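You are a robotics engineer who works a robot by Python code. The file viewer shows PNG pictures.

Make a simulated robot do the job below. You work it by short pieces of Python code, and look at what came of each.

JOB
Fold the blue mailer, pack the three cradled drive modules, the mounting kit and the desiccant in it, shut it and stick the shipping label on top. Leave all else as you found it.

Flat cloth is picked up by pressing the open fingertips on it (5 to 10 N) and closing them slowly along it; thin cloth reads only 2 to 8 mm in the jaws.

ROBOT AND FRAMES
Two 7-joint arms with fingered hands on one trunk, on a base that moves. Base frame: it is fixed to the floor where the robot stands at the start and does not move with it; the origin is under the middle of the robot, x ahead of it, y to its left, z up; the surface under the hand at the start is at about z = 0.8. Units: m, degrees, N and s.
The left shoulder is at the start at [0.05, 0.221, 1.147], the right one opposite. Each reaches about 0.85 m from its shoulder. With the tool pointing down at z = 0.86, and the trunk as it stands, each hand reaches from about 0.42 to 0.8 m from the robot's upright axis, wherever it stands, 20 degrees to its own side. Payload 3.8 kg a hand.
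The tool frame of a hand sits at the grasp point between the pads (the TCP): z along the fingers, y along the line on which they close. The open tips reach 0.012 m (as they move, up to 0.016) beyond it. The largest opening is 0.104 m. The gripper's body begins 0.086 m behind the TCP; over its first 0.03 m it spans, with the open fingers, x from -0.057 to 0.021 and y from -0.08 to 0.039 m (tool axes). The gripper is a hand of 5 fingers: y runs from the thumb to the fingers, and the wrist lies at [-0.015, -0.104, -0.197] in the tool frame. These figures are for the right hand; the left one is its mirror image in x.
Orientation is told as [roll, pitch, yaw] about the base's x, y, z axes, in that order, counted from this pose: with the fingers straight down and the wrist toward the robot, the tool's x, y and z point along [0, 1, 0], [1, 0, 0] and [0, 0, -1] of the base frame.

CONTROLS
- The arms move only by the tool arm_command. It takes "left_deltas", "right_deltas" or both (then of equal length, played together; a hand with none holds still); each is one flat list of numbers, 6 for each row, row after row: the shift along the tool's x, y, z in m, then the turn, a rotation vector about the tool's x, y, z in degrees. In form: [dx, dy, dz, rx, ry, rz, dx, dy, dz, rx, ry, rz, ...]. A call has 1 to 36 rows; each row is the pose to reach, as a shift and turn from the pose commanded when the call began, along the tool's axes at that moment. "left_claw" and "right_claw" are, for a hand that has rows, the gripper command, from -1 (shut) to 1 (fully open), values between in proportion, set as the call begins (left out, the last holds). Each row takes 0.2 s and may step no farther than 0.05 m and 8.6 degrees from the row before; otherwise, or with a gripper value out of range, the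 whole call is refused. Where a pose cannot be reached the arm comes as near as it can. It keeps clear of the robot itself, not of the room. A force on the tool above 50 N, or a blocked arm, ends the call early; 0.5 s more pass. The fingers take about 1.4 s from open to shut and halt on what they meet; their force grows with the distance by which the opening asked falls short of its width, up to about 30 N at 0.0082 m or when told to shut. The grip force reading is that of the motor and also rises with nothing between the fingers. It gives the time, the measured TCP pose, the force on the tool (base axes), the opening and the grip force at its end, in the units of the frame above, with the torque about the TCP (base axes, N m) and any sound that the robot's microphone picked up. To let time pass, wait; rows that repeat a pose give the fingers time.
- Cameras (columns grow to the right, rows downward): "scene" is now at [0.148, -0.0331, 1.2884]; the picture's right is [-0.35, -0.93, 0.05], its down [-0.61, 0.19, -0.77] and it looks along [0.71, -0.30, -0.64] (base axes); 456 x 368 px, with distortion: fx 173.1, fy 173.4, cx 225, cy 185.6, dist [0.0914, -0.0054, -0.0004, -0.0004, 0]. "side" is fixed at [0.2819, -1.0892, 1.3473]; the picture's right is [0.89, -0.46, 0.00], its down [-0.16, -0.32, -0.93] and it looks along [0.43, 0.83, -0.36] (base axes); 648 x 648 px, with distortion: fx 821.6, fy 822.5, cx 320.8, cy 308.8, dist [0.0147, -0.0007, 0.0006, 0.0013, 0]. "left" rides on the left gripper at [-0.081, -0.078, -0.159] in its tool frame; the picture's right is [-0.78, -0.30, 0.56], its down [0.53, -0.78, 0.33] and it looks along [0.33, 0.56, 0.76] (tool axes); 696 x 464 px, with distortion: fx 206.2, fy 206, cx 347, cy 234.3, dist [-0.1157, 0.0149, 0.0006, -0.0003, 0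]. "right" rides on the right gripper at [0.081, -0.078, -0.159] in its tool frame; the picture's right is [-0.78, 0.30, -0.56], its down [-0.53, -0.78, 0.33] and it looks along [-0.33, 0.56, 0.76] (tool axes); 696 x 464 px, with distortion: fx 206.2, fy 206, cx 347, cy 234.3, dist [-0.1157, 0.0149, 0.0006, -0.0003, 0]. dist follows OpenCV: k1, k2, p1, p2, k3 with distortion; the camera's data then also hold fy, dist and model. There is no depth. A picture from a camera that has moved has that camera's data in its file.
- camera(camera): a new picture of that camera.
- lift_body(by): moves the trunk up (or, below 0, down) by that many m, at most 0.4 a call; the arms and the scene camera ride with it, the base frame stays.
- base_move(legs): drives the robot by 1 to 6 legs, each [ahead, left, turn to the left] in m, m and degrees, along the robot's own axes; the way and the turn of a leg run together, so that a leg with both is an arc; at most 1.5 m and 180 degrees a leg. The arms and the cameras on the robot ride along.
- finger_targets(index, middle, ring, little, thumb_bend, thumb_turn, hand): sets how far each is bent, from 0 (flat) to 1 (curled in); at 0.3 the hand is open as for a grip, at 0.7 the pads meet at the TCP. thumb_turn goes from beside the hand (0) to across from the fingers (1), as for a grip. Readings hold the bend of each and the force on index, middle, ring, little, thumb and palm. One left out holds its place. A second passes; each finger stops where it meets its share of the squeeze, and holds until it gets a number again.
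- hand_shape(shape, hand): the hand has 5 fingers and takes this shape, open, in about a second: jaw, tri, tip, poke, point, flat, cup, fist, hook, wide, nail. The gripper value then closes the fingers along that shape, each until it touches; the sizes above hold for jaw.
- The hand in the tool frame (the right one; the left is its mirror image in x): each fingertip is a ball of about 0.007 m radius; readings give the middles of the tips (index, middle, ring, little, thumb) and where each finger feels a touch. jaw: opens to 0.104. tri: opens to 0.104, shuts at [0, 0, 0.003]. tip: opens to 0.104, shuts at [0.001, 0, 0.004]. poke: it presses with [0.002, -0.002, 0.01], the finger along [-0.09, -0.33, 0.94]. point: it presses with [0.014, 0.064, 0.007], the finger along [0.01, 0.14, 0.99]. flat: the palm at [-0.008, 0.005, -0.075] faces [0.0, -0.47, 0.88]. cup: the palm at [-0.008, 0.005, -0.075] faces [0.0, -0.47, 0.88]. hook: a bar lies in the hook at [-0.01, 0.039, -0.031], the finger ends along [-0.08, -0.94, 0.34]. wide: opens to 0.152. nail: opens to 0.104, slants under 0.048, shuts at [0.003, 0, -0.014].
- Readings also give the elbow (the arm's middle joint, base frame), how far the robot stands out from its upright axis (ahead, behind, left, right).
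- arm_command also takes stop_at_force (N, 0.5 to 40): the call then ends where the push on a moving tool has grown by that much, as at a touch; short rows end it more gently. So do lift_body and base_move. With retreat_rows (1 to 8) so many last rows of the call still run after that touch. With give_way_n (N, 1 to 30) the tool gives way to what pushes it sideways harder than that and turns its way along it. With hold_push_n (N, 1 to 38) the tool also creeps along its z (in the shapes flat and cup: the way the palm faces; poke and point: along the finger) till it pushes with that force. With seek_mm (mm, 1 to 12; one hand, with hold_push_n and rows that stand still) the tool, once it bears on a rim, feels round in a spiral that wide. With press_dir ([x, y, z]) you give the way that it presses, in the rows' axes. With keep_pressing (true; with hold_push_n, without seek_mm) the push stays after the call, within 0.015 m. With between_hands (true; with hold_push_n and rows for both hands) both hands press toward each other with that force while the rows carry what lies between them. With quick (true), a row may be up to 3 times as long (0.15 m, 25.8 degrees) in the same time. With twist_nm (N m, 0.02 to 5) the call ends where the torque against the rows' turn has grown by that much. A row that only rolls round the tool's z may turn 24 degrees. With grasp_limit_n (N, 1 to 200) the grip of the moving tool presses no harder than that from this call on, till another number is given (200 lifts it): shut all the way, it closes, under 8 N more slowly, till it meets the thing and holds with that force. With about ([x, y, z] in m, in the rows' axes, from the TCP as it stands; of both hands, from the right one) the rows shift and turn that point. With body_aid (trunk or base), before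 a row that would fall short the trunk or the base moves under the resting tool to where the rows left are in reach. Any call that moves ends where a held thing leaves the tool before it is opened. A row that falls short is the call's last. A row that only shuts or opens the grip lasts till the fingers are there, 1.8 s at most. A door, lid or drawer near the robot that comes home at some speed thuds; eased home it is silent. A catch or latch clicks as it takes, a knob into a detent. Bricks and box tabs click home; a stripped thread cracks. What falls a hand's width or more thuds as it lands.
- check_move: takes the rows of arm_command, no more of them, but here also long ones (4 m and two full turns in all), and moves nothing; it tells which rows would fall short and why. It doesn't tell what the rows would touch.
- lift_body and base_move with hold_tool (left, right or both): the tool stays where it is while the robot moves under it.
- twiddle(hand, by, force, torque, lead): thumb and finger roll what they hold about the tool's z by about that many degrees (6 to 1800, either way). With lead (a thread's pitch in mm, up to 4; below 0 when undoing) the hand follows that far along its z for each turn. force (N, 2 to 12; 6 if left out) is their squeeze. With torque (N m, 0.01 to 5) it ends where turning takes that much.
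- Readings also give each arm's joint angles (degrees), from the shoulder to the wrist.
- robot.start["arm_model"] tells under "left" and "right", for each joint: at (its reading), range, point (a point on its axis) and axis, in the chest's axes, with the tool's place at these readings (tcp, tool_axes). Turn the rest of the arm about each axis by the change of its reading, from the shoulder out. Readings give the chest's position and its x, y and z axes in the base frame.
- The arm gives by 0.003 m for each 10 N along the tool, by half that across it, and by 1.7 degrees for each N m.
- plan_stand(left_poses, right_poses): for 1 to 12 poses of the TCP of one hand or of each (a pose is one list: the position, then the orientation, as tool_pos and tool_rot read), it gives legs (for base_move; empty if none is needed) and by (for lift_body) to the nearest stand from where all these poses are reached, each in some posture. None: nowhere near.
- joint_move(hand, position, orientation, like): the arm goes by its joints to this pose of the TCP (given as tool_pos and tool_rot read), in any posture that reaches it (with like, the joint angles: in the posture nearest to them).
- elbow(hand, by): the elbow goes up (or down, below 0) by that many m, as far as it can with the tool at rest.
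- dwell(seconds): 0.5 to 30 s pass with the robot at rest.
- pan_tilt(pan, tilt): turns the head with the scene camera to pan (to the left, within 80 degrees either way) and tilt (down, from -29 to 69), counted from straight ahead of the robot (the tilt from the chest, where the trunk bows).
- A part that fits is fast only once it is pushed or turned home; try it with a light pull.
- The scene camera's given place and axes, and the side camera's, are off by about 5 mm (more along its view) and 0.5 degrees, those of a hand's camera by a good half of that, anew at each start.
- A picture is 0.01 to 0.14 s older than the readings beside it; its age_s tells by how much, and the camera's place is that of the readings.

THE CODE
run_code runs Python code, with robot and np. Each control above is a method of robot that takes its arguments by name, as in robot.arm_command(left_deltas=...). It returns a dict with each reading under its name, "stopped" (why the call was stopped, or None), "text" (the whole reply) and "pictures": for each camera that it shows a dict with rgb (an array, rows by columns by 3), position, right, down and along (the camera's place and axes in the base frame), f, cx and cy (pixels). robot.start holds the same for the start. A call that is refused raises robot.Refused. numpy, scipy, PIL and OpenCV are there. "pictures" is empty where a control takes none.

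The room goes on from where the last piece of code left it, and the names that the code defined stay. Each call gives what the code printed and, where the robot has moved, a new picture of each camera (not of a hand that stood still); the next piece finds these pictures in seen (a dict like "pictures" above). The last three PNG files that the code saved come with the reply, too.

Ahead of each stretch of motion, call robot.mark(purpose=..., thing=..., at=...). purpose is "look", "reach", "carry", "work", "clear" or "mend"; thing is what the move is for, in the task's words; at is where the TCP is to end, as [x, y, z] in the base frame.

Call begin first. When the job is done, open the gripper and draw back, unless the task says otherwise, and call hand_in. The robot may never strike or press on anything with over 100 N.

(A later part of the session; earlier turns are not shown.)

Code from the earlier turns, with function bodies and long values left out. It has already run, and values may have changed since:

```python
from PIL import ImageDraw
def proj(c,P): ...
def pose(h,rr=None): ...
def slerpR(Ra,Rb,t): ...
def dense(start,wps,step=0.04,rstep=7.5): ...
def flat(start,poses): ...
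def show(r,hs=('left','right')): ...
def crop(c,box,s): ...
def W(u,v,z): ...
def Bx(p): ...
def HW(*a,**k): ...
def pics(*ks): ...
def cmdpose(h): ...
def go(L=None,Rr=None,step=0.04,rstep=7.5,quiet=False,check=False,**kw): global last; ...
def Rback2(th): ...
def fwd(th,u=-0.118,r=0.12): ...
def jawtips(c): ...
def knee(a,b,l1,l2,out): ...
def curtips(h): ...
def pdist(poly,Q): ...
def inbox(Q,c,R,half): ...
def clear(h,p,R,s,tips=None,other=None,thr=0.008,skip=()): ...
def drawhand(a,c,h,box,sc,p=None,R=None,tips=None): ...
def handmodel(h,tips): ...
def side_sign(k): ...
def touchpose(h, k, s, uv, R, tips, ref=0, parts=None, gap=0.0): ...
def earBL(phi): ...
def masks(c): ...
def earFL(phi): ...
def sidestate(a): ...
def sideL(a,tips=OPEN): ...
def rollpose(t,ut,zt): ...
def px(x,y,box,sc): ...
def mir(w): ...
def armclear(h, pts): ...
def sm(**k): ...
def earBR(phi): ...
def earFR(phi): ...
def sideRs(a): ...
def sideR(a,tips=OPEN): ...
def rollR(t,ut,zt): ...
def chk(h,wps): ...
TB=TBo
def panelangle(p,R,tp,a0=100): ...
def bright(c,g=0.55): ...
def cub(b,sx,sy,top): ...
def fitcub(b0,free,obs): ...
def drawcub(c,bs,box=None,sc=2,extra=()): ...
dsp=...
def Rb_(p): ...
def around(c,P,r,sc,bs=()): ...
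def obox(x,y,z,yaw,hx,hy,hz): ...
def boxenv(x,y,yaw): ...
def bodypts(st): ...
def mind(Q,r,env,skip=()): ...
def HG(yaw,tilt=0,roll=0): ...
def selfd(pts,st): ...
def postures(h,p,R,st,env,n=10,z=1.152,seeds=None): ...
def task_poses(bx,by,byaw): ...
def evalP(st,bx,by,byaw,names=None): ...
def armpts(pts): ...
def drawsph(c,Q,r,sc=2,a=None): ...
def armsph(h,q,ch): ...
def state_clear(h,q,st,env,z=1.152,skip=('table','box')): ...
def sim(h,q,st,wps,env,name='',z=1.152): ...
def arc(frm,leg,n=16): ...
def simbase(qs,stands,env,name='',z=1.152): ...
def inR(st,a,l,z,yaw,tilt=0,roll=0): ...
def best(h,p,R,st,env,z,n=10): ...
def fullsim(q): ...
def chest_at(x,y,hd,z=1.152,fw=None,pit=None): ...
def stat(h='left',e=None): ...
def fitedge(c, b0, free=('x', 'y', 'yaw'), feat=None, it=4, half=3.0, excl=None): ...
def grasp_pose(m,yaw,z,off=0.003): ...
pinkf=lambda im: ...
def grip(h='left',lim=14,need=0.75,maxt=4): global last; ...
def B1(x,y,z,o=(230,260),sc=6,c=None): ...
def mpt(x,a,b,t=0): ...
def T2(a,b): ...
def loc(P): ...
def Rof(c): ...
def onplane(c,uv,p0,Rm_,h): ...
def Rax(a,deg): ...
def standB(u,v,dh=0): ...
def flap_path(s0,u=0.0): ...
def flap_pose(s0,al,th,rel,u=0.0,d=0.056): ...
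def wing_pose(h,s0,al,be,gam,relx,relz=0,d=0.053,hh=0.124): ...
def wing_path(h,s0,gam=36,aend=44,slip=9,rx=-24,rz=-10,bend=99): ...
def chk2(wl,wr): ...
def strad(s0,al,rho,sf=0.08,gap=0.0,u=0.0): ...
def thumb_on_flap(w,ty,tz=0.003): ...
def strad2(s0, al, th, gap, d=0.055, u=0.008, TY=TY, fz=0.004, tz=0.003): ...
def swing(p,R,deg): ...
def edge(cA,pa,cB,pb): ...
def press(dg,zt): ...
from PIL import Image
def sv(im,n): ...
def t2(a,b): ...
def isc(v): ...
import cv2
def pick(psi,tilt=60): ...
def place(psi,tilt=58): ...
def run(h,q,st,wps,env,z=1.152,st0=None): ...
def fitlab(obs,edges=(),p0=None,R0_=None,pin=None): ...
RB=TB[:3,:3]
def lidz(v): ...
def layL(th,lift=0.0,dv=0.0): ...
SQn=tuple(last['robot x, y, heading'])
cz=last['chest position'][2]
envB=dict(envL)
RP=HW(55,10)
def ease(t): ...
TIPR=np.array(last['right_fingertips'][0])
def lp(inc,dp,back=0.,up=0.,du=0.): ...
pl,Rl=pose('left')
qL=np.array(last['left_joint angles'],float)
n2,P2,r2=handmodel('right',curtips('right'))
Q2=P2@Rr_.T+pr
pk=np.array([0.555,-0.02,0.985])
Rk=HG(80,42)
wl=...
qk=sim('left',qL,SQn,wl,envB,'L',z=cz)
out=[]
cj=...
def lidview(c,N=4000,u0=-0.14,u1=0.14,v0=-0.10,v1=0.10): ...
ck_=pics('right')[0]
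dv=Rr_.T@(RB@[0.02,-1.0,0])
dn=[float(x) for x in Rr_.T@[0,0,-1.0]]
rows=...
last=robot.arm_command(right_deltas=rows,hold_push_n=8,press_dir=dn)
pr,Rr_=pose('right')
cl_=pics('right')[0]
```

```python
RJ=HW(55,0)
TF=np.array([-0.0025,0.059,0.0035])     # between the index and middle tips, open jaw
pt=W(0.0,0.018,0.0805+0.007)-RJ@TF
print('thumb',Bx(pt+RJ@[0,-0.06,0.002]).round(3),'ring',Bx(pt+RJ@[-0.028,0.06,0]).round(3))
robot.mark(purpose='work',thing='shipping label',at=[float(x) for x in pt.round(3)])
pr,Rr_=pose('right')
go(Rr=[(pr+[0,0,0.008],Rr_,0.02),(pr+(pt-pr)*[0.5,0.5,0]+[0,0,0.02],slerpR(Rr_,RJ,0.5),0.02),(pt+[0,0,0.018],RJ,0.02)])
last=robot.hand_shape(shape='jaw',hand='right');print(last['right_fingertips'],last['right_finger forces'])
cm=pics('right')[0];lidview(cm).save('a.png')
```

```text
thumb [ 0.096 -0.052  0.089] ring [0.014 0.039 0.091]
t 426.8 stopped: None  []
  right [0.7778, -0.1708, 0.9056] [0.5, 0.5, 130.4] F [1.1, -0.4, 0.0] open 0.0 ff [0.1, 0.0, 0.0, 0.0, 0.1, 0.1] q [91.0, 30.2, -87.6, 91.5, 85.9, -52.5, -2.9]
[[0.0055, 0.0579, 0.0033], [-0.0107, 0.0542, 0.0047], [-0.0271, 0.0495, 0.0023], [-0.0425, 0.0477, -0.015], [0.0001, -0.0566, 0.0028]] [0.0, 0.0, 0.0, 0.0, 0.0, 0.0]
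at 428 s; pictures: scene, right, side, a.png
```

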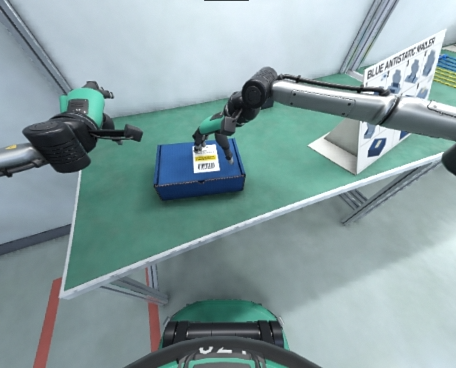

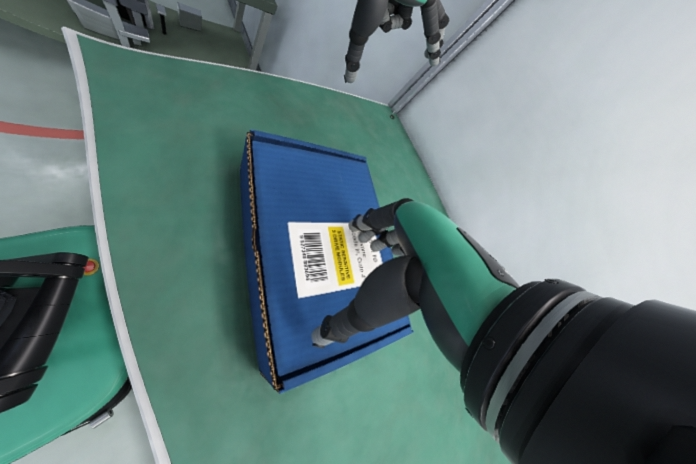

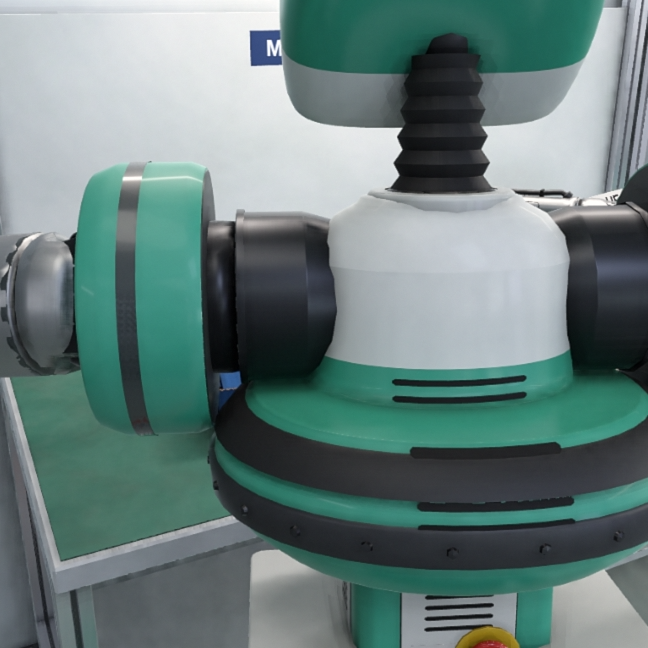

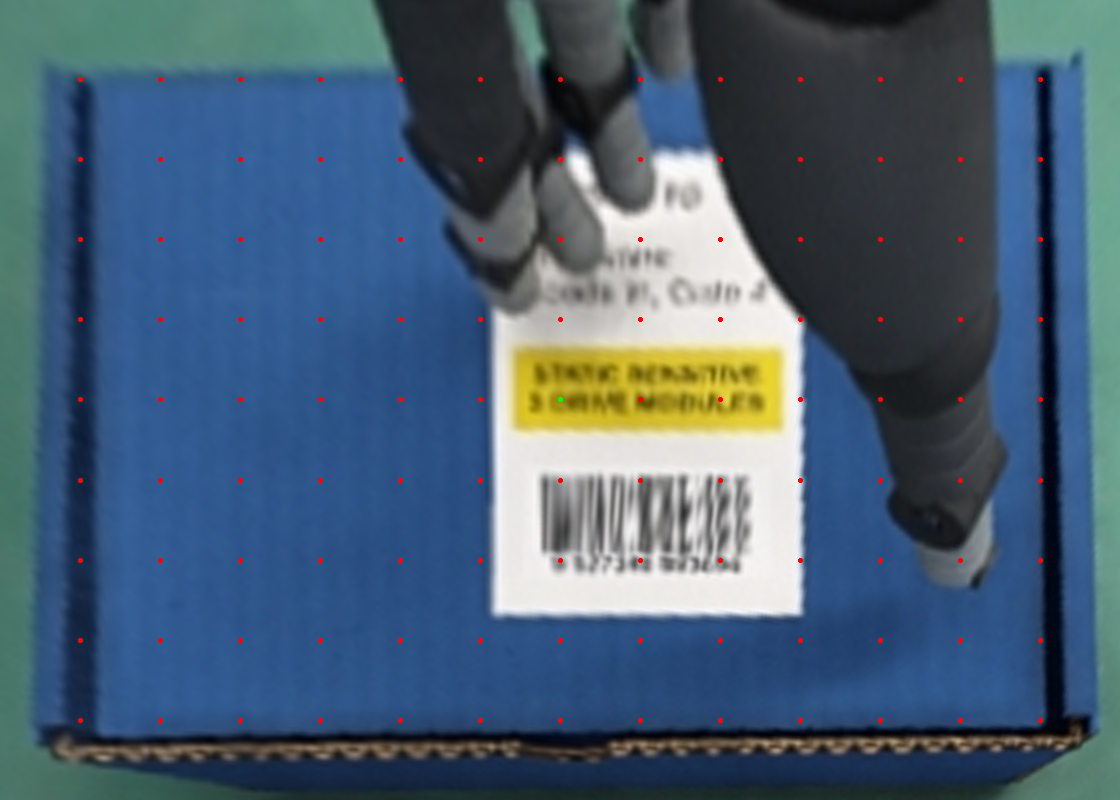

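```python
RJ=HW(55,1.5);pt=W(0.002,0.017,0.0805+0.007)-RJ@TF
go(Rr=[(pt+[0,0,0.003],RJ,0.006)])
pr,Rr_=pose('right');dn=[float(x) for x in Rr_.T@[0,0,-1.0]]
last=robot.arm_command(right_deltas=[0]*24,hold_push_n=8,press_dir=dn);show(last,['right'])
T0=np.array(last['right_fingertips']);print(T0,last.get('right_touch'))
cn=pics('right')[0];lidview(cn).save('a.png')
```

```text
t 430.8 stopped: None  []
  right [0.7817, -0.1751, 0.892] [0.1, -1.4, 130.4] F [0.5, 0.6, -0.5] open 0.1038 ff [0.0, 0.1, 0.0, 0.0, 0.0, 0.1] q [89.4, 32.2, -89.1, 93.0, 84.7, -48.3, -3.4]
t 432.1 stopped: None  []
  right [0.7818, -0.174, 0.8891] [-0.5, -2.3, 130.4] F [1.5, -2.3, 6.8] open 0.1034 ff [0.0, 6.1, 0.0, 0.0, 0.6, 0.0] q [88.7, 32.5, -89.2, 93.5, 83.4, -47.0, -3.2]
[[ 0.0055  0.0579  0.0033]
 [-0.0109  0.0585  0.0038]
 [-0.0269  0.059   0.0005]
 [-0.0435  0.0569 -0.0188]
 [ 0.     -0.0595  0.002 ]] [None, [-0.0118, 0.0611, 0.0113], None, None, [0.0004, -0.0593, 0.0088]]
at 432 s; pictures: scene, right, side, a.png
```

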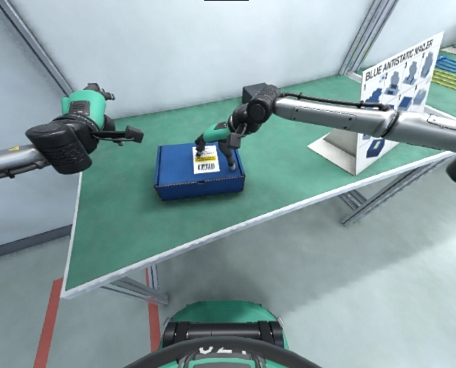

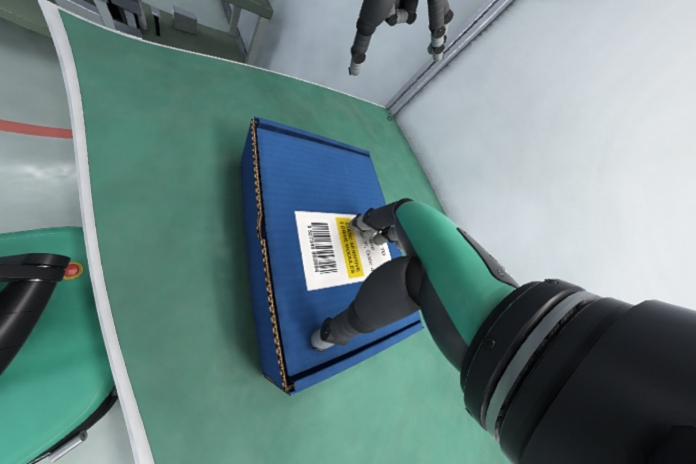

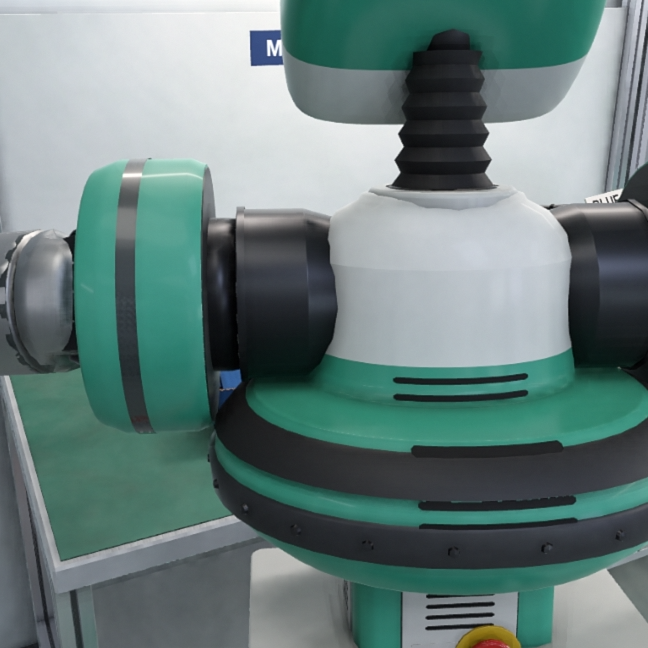

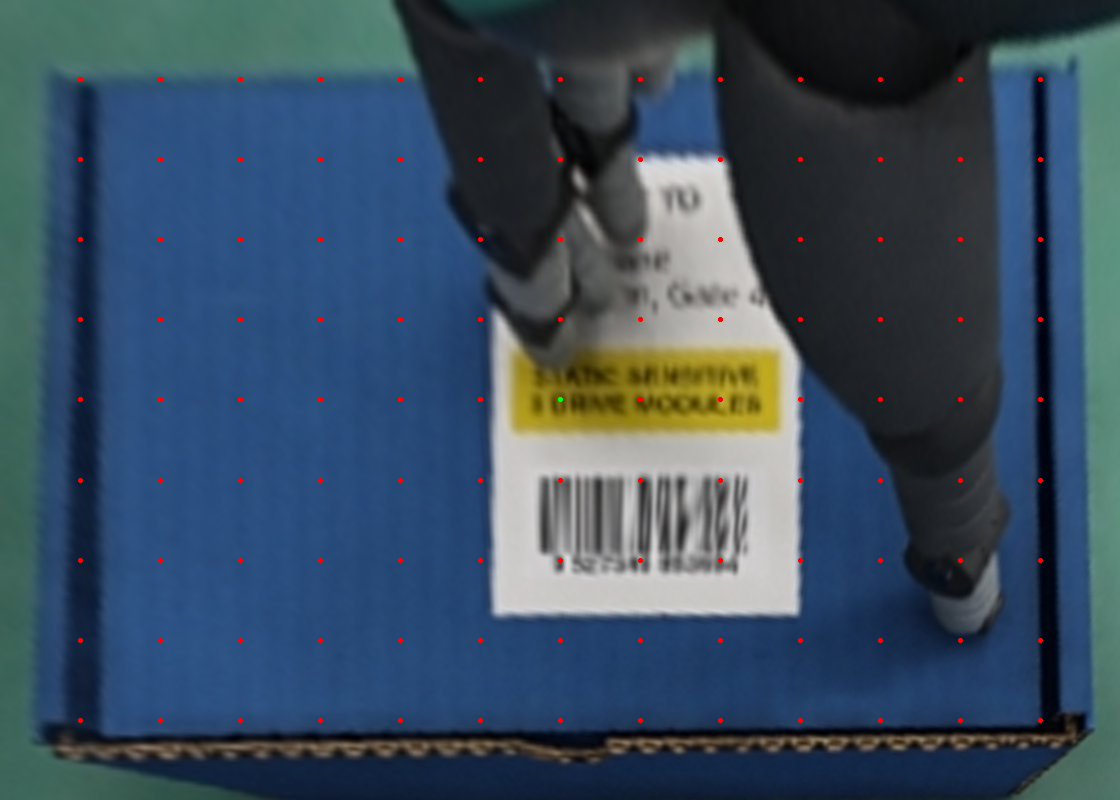

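```python
pr,Rr_=pose('right');RJ=HW(55,2.0);TT=np.array([0,-0.0595,0.002])
tb=Bx(pr+Rr_@TT);print('thumb now',tb.round(4))
pt=W(0.045,-0.036,tb[2]+0.0015)-RJ@TT
robot.mark(purpose='work',thing='shipping label',at=[float(x) for x in pt.round(3)])
go(Rr=[(pr+[0,0,0.007],RJ,0.02),(pt+[0,0,0.008],RJ,0.02),(pt+[0,0,0.002],RJ,0.006)])
pr,Rr_=pose('right');dn=[float(x) for x in Rr_.T@[0,0,-1.0]]
last=robot.arm_command(right_deltas=[0]*24,hold_push_n=3,press_dir=dn);show(last,['right'])
print(last['right_fingertips'],last.get('right_touch'));pr,Rr_=pose('right');print(Bx(pr+Rr_@TT).round(4))
co=pics('right')[0];lidview(co).save('a.png')
```

```text
thumb now [ 0.0986 -0.0536  0.0847]
t 433.7 stopped: None  []
  right [0.7332, -0.1436, 0.8898] [0.1, -1.5, 130.5] F [-0.7, 0.3, 1.8] open 0.099 ff [0.1, 1.1, 0.1, 0.0, 0.1, 0.1] q [88.7, 22.0, -88.4, 84.9, 82.4, -48.9, -0.9]
t 434.7 stopped: None  []
  right [0.7353, -0.1446, 0.889] [0.1, -1.7, 130.6] F [-0.4, 1.0, 3.7] open 0.0989 ff [0.0, 2.5, 0.1, 0.1, 0.1, 0.0] q [88.6, 22.0, -88.4, 84.8, 82.3, -48.6, -1.0]
[[0.0055, 0.0579, 0.0033], [-0.0108, 0.0594, 0.0032], [-0.0269, 0.059, 0.0005], [-0.0435, 0.0569, -0.0188], [0.0, -0.0599, 0.0013]] [None, [-0.0152, 0.0617, 0.0117], None, None, None]
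[ 0.0463 -0.0367  0.0852]
at 435 s; pictures: scene, right, side, a.png
```

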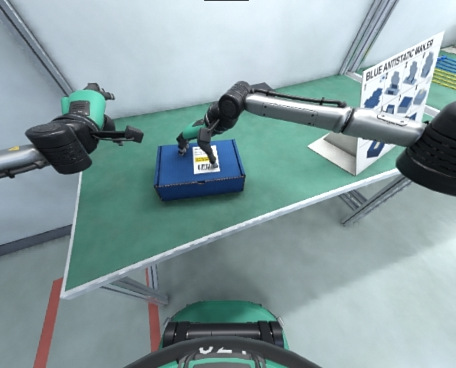

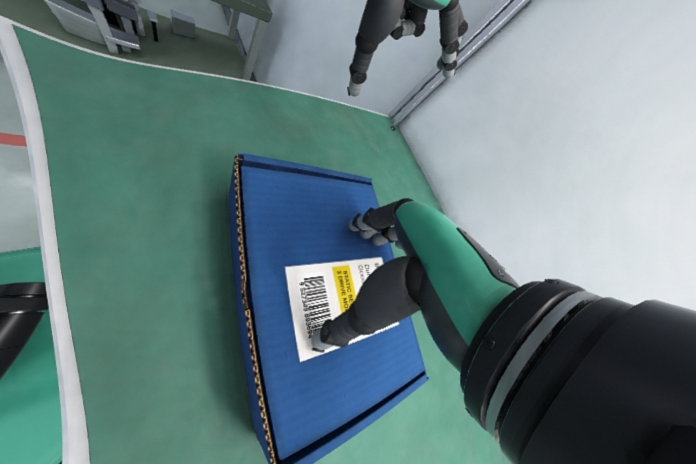

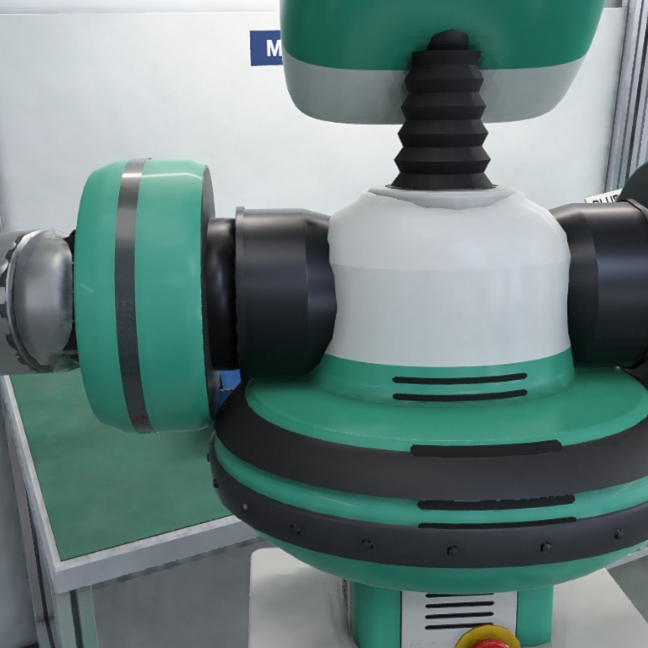

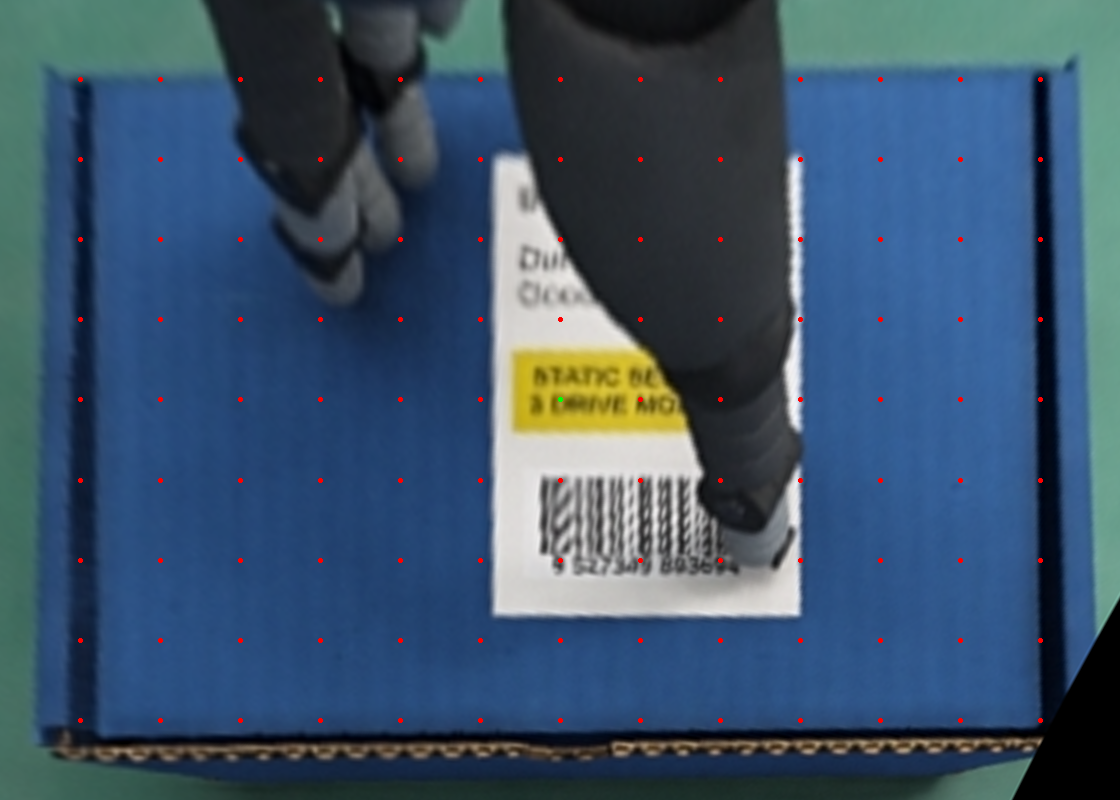

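```python
p0,R0r=cmdpose('right');pr,Rr_=pose('right');th0=pr+Rr_@TT;RJ=HW(55,4.0);dd=RB@np.array([-np.sin(np.radians(55)),np.cos(np.radians(55)),0])
ws=[(th0+dd*d+[0,0,-0.001]-RJ@TT,RJ) for d in (0,0,0,0,0.0015,0.003,0.0045,0.0055)]
last=robot.arm_command(right_deltas=flat((p0,R0r),ws),hold_push_n=3,press_dir=[float(x) for x in R0r.T@[0,0,-1.0]]);show(last,['right'])
print(last['right_fingertips'][4],last.get('right_touch'),RB.T@last['right_contact_force']);pr,Rr_=pose('right');print(Bx(th0).round(4),Bx(pr+Rr_@np.array(last['right_fingertips'][4])).round(4))
cp_=pics('right')[0];lidview(cp_).save('b.png')
```

```text
t 438.9 stopped: None  []
  right [0.7321, -0.1414, 0.8882] [0.3, -3.1, 130.5] F [1.2, -1.3, 4.1] open 0.0965 ff [0.1, 0.0, 0.0, 0.0, 4.0, 0.0] q [87.8, 22.1, -88.0, 84.7, 81.9, -47.3, -1.3]
[0.0, -0.0599, 0.0013] [None, None, None, None, [0.0001, -0.0619, 0.0074]] [ 1.4889 -0.9555  4.1   ]
[ 0.0463 -0.0367  0.0852] [ 0.0426 -0.0347  0.0837]
at 439 s; pictures: scene, side, b.png
```

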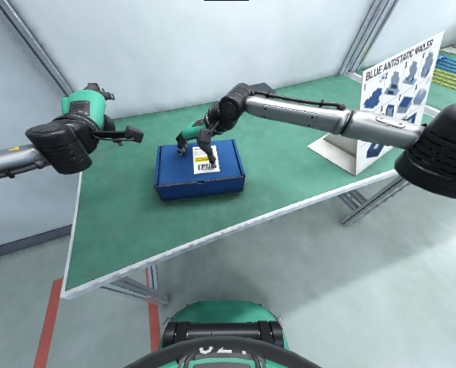

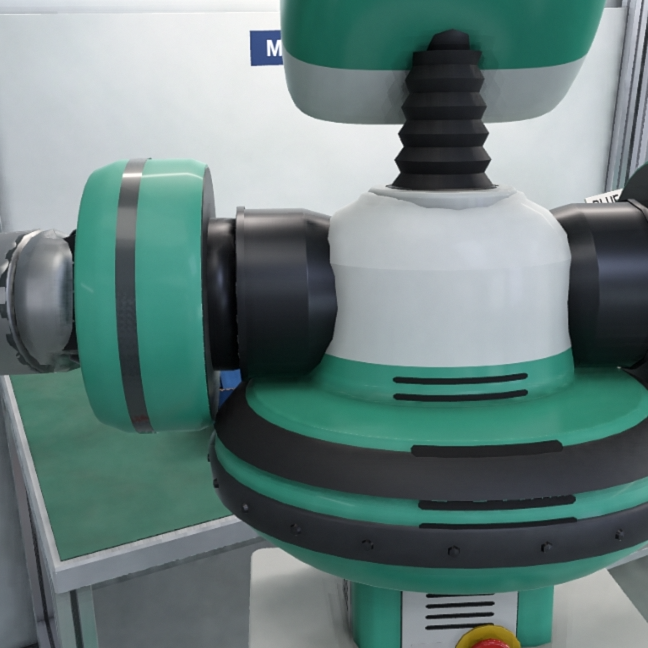

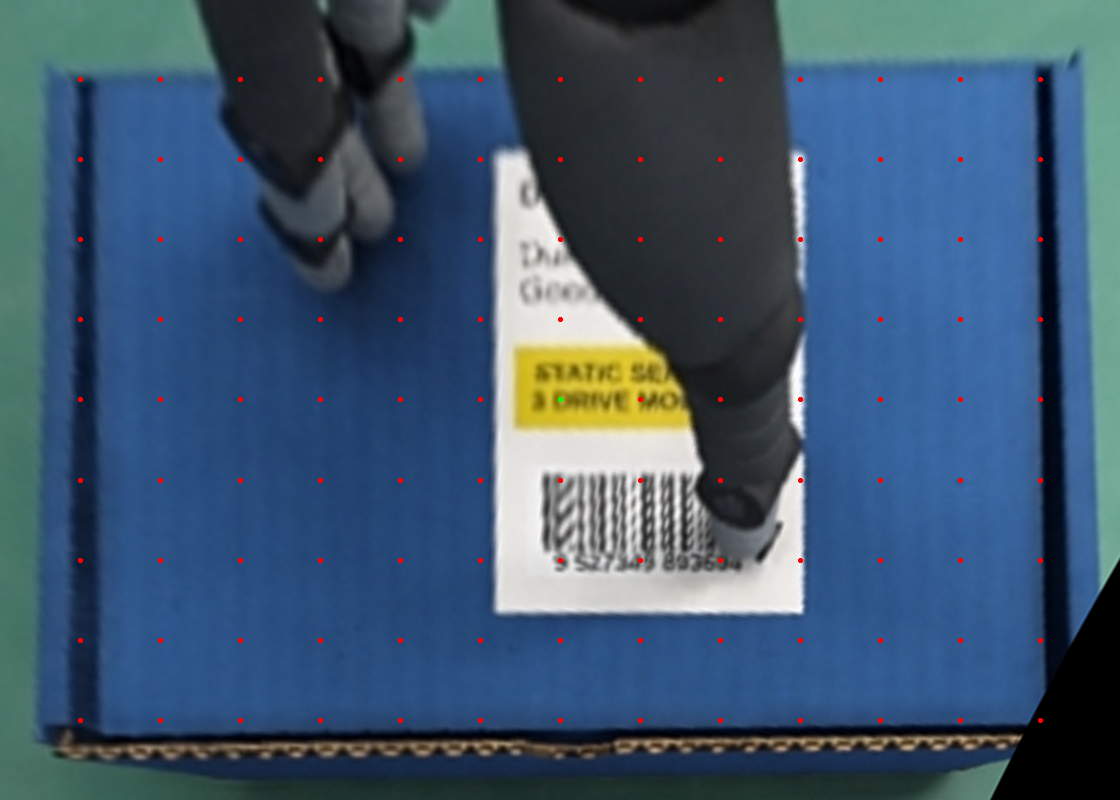

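```python
p0,R0r=cmdpose('right');pr,Rr_=pose('right');th0=pr+Rr_@TT;RJ=HW(55,6.5);dd=W(0.022,-0.002,Bx(th0)[2]+0.001)-th0
robot.mark(purpose='work',thing='shipping label',at=[float(x) for x in (th0+dd-RJ@TT).round(3)])
ws=[(th0+dd*t+[0,0,-0.001]-slerpR(R0r,RJ,t)@TT,slerpR(R0r,RJ,t)) for t in (0.15,0.35,0.55,0.75,0.9,1)]
last=robot.arm_command(right_deltas=flat((p0,R0r),ws),hold_push_n=3,press_dir=[float(x) for x in R0r.T@[0,0,-1.0]]);show(last,['right'])
print(last.get('right_touch'),RB.T@last['right_contact_force'])
pr,Rr_=pose('right')
last=robot.arm_command(right_deltas=[0]*36,hold_push_n=15,press_dir=[float(x) for x in Rr_.T@[0,0,-1.0]]);show(last,['right'])
print([l for l in last['text'].split('\n') if 'heard' in l or 'mean' in l]);pr,Rr_=pose('right');print(Bx(pr+Rr_@np.array(last['right_fingertips'][4])).round(4),last.get('right_touch'))
cq=pics('right')[0];lidview(cq).save('b.png')
```

```text
t 440.6 stopped: None  []
  right [0.7213, -0.1047, 0.894] [0.0, -6.2, 130.4] F [0.2, -1.0, 1.8] open 0.0943 ff [0.0, 0.0, 0.1, 0.0, 3.1, 0.1] q [86.7, 16.6, -85.8, 75.8, 83.6, -45.0, -6.3]
[None, None, None, None, [0.0038, -0.0632, 0.0078]] [ 0.4456 -0.9173  1.8   ]
t 442.2 stopped: None  []
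  right [0.7192, -0.1038, 0.8927] [-0.2, -5.8, 130.3] F [-2.2, 0.8, 15.0] open 0.0956 ff [0.1, 0.1, 0.0, 0.0, 15.1, 0.0] q [86.7, 15.9, -85.8, 74.9, 83.5, -45.4, -6.4]
['left_mean force: [0.02, -0.2, -0.01]', 'right_mean force: [-0.37, -0.1, 12.69]']
[ 0.0208 -0.0015  0.0859] [None, None, None, None, [0.0031, -0.0653, 0.0073]]
at 442 s; pictures: scene, right, side, b.png
```

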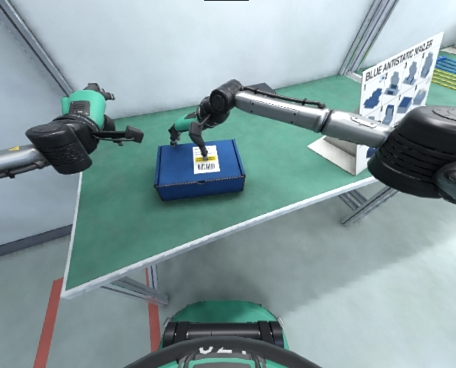

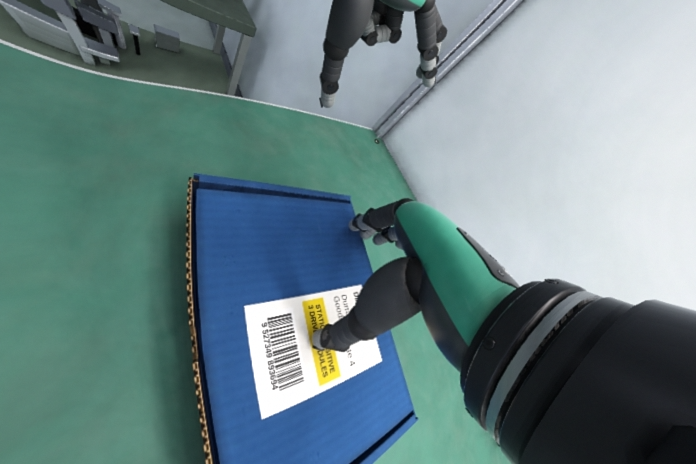

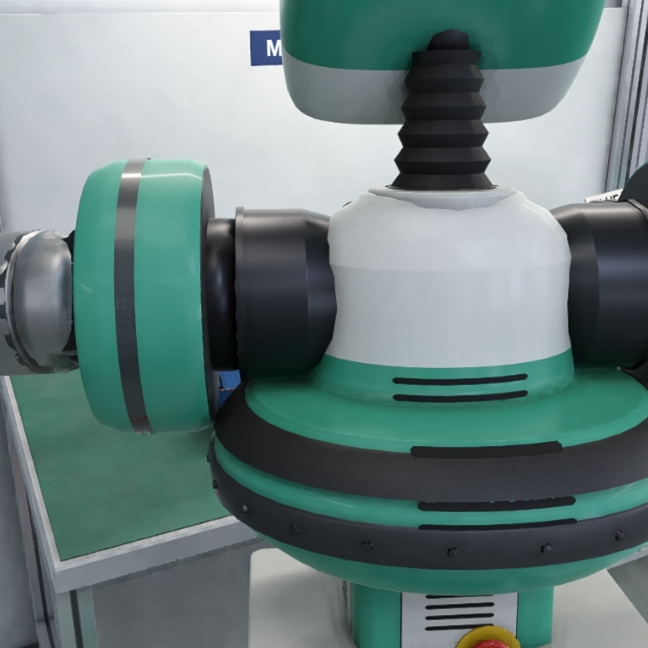

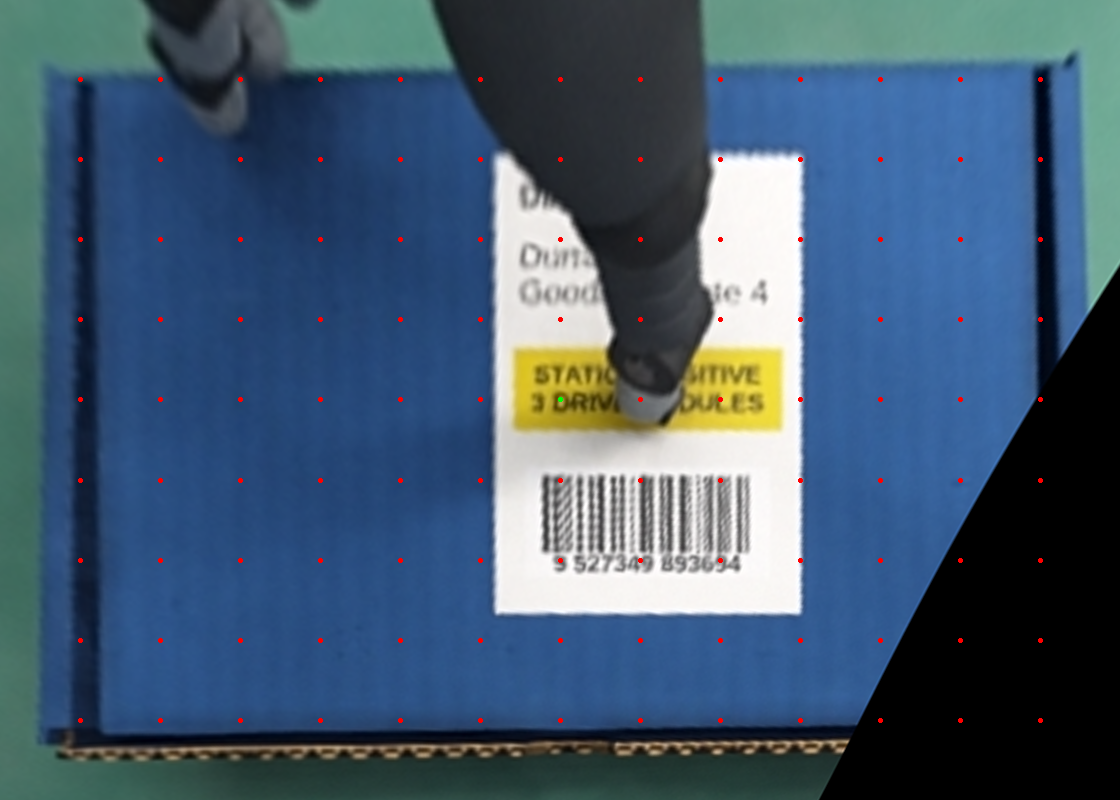

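```python
pr,Rr_=pose('right');pk=np.array([0.985,-0.305,1.015]);Rk=HG(105,8)
wr=[(pr+[0,0,0.012],Rr_,0.02),(pr+[0.02,-0.012,0.05],slerpR(Rr_,Rk,0.1)),(pk,Rk,0.042)]
qR=np.array(last['right_joint angles'],float)
sim('right',qR,SQn,wr,envB,'R',z=last['chest position'][2])
robot.mark(purpose='clear',thing='shipping label',at=[float(x) for x in pk])
go(Rr=wr,right_claw=1.0);stat('right',envB);stat('left',envB)
print([l for l in last['text'].split('\n') if 'heard' in l],last['left_opening'],last['right_opening'])
cz_=pics('right','scene','left')
sv(crop(cz_[0],(100,20,400,260),4),'a.png')
sv(crop(cz_[1],(0,0,456,368),3),'b.png')
lidview(cz_[0]).save('c.png')
# dispenser and card against their first measured places
print('disp',fitedge(cz_[1],dict(dsp),('x','y'),feat=lambda im:-im.mean(2)))
```

```text
R [95, 79, -78, 121, 90, -53, 5] elb [ 1.11 -0.74  1.15] err 0.0 dq 8 jm 23 (0.125, 'box', 'wr') (0.172, 'card', 'little')
t 445.0 stopped: None  []
  right [0.9879, -0.3088, 1.0037] [0.5, -9.2, 104.7] F [-1.2, 0.4, -0.2] open 0.1039 ff [0.0, 0.0, 0.0, 0.0, 0.1, 0.0] q [90.2, 80.4, -76.1, 121.5, 89.8, -50.1, 4.0]
  elbow [1.1128, -0.7518, 1.1479] arm 0.224 card wr hand 0.169 card little chest z 1.1561
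  elbow [0.203, -0.3405, 1.1071] arm 0.143 box wr hand 0.242 legL wrist chest z 1.1561
[] 0.0964 0.1039
{'x': 1.1428, 'y': 0.1989, 'yaw': -0.9754, 'L': 0.1174, 'W': 0.1077, 'H': 0.0714} n 33 rms 0.57
disp {'x': np.float64(1.1427986000707222), 'y': np.float64(0.19889124110756956), 'yaw': np.float64(-0.9753633741288439), 'L': np.float64(0.11739933228241323), 'W': np.float64(0.10773897722000135), 'H': np.float64(0.07144316104115558)}
at 445 s; pictures: scene, right, side, a.png, b.png, c.png
```

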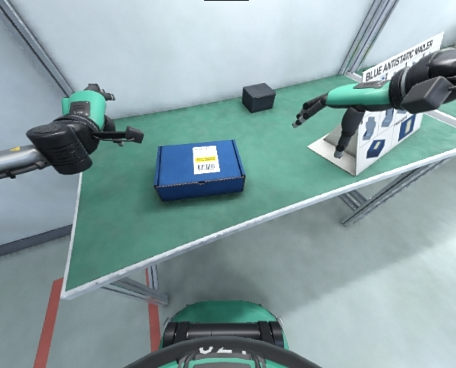

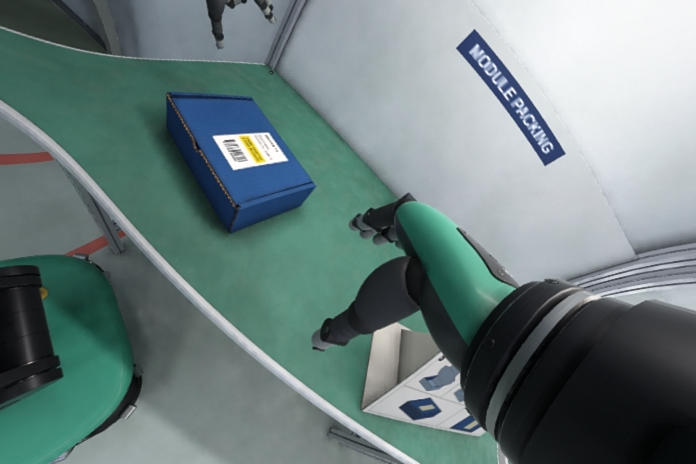

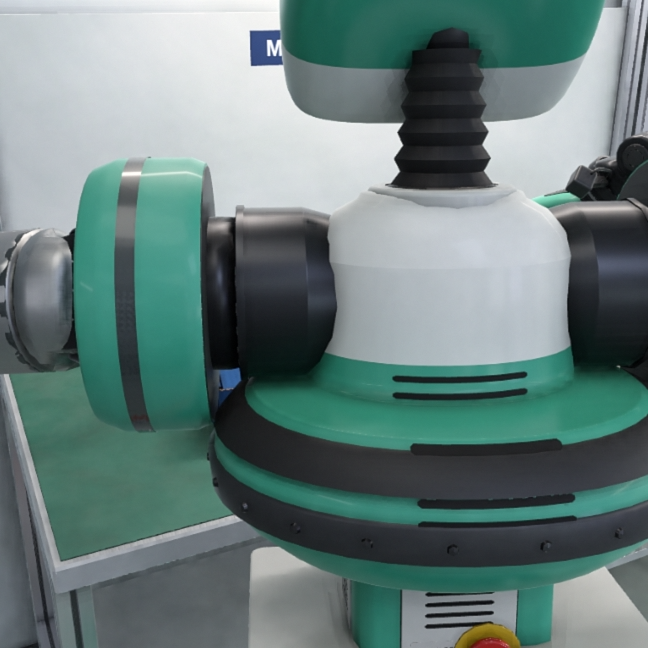

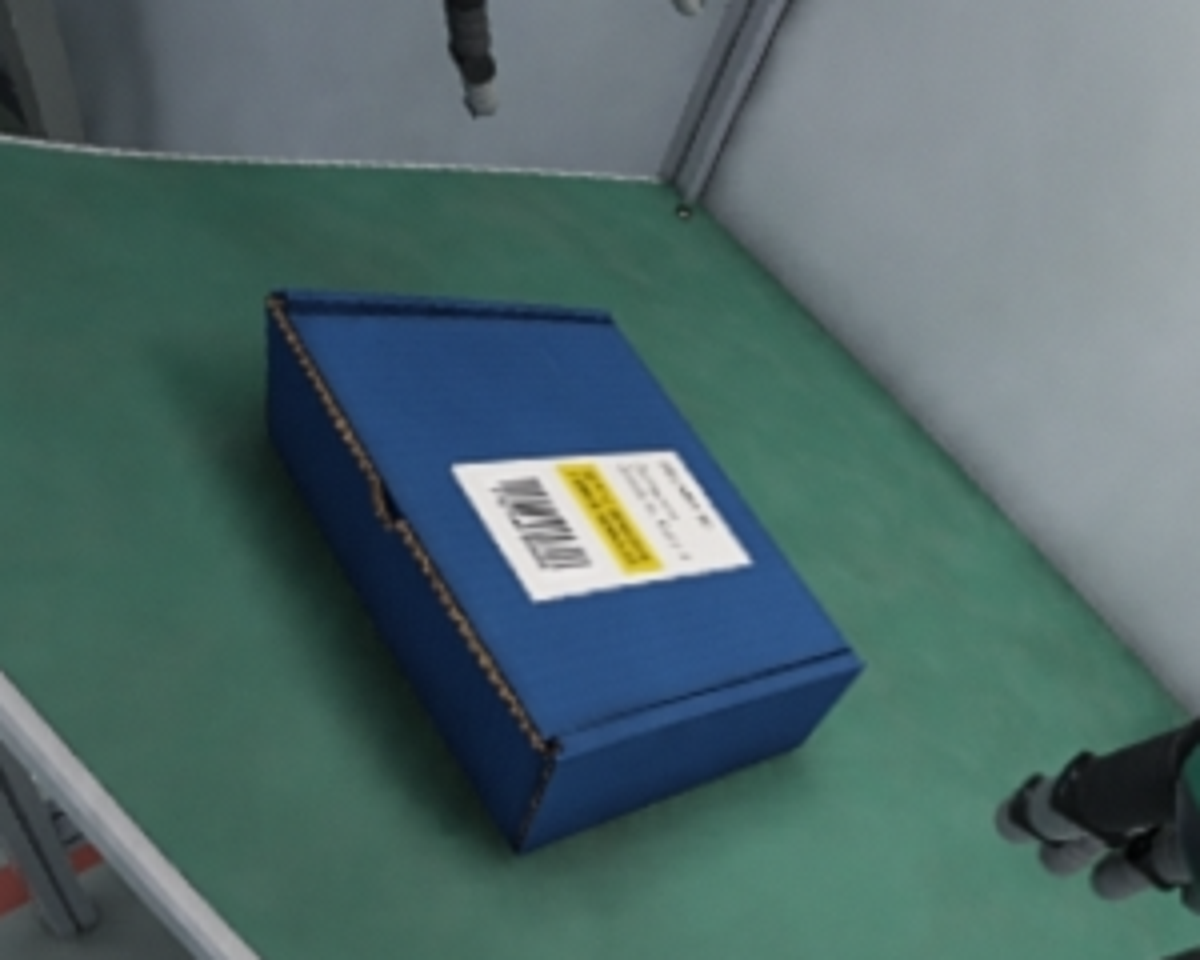

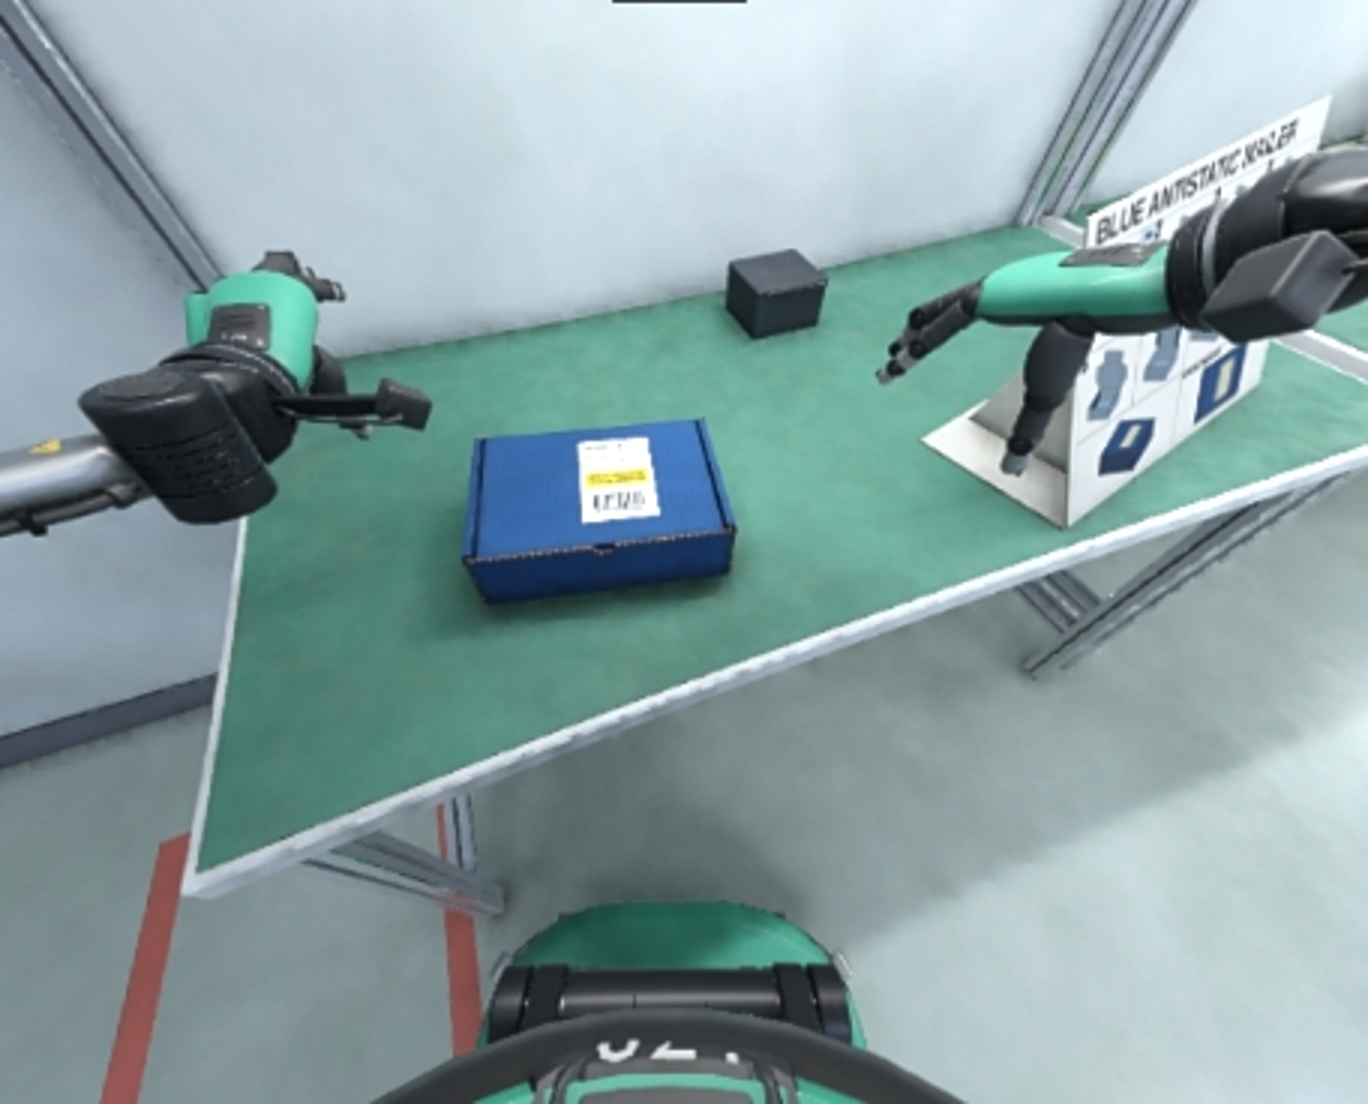

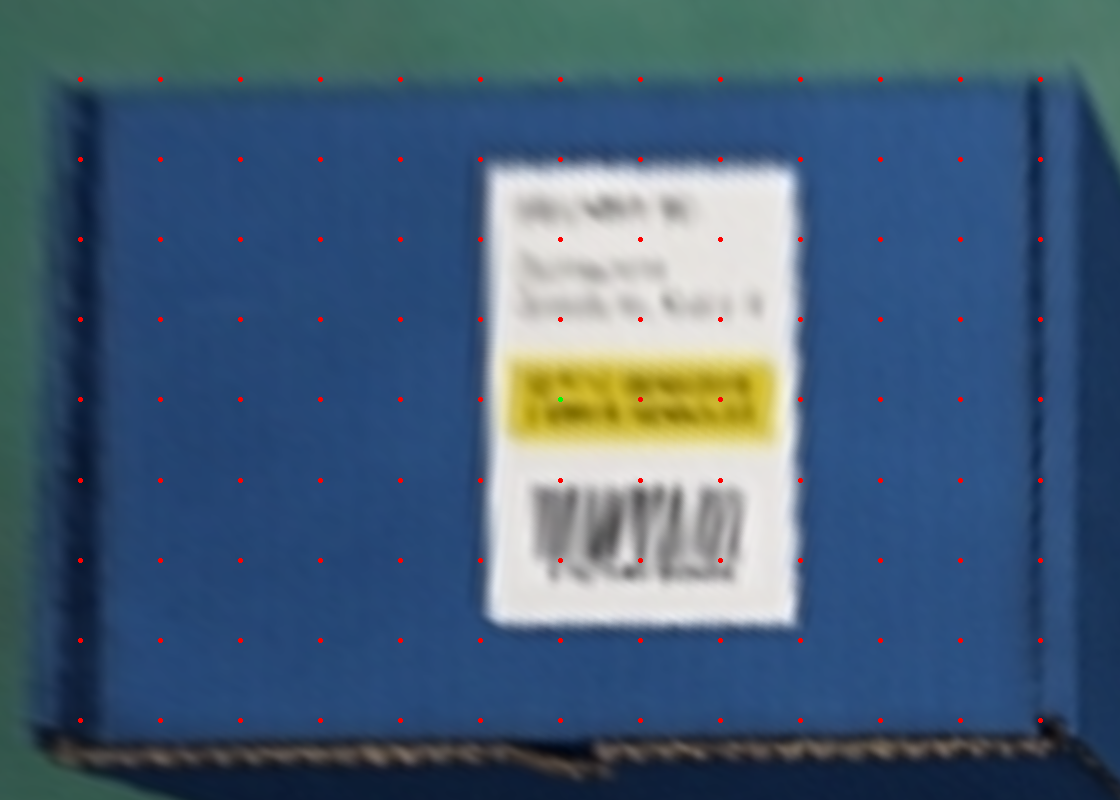

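Request:
hand_in()

```text
Handed in.
```

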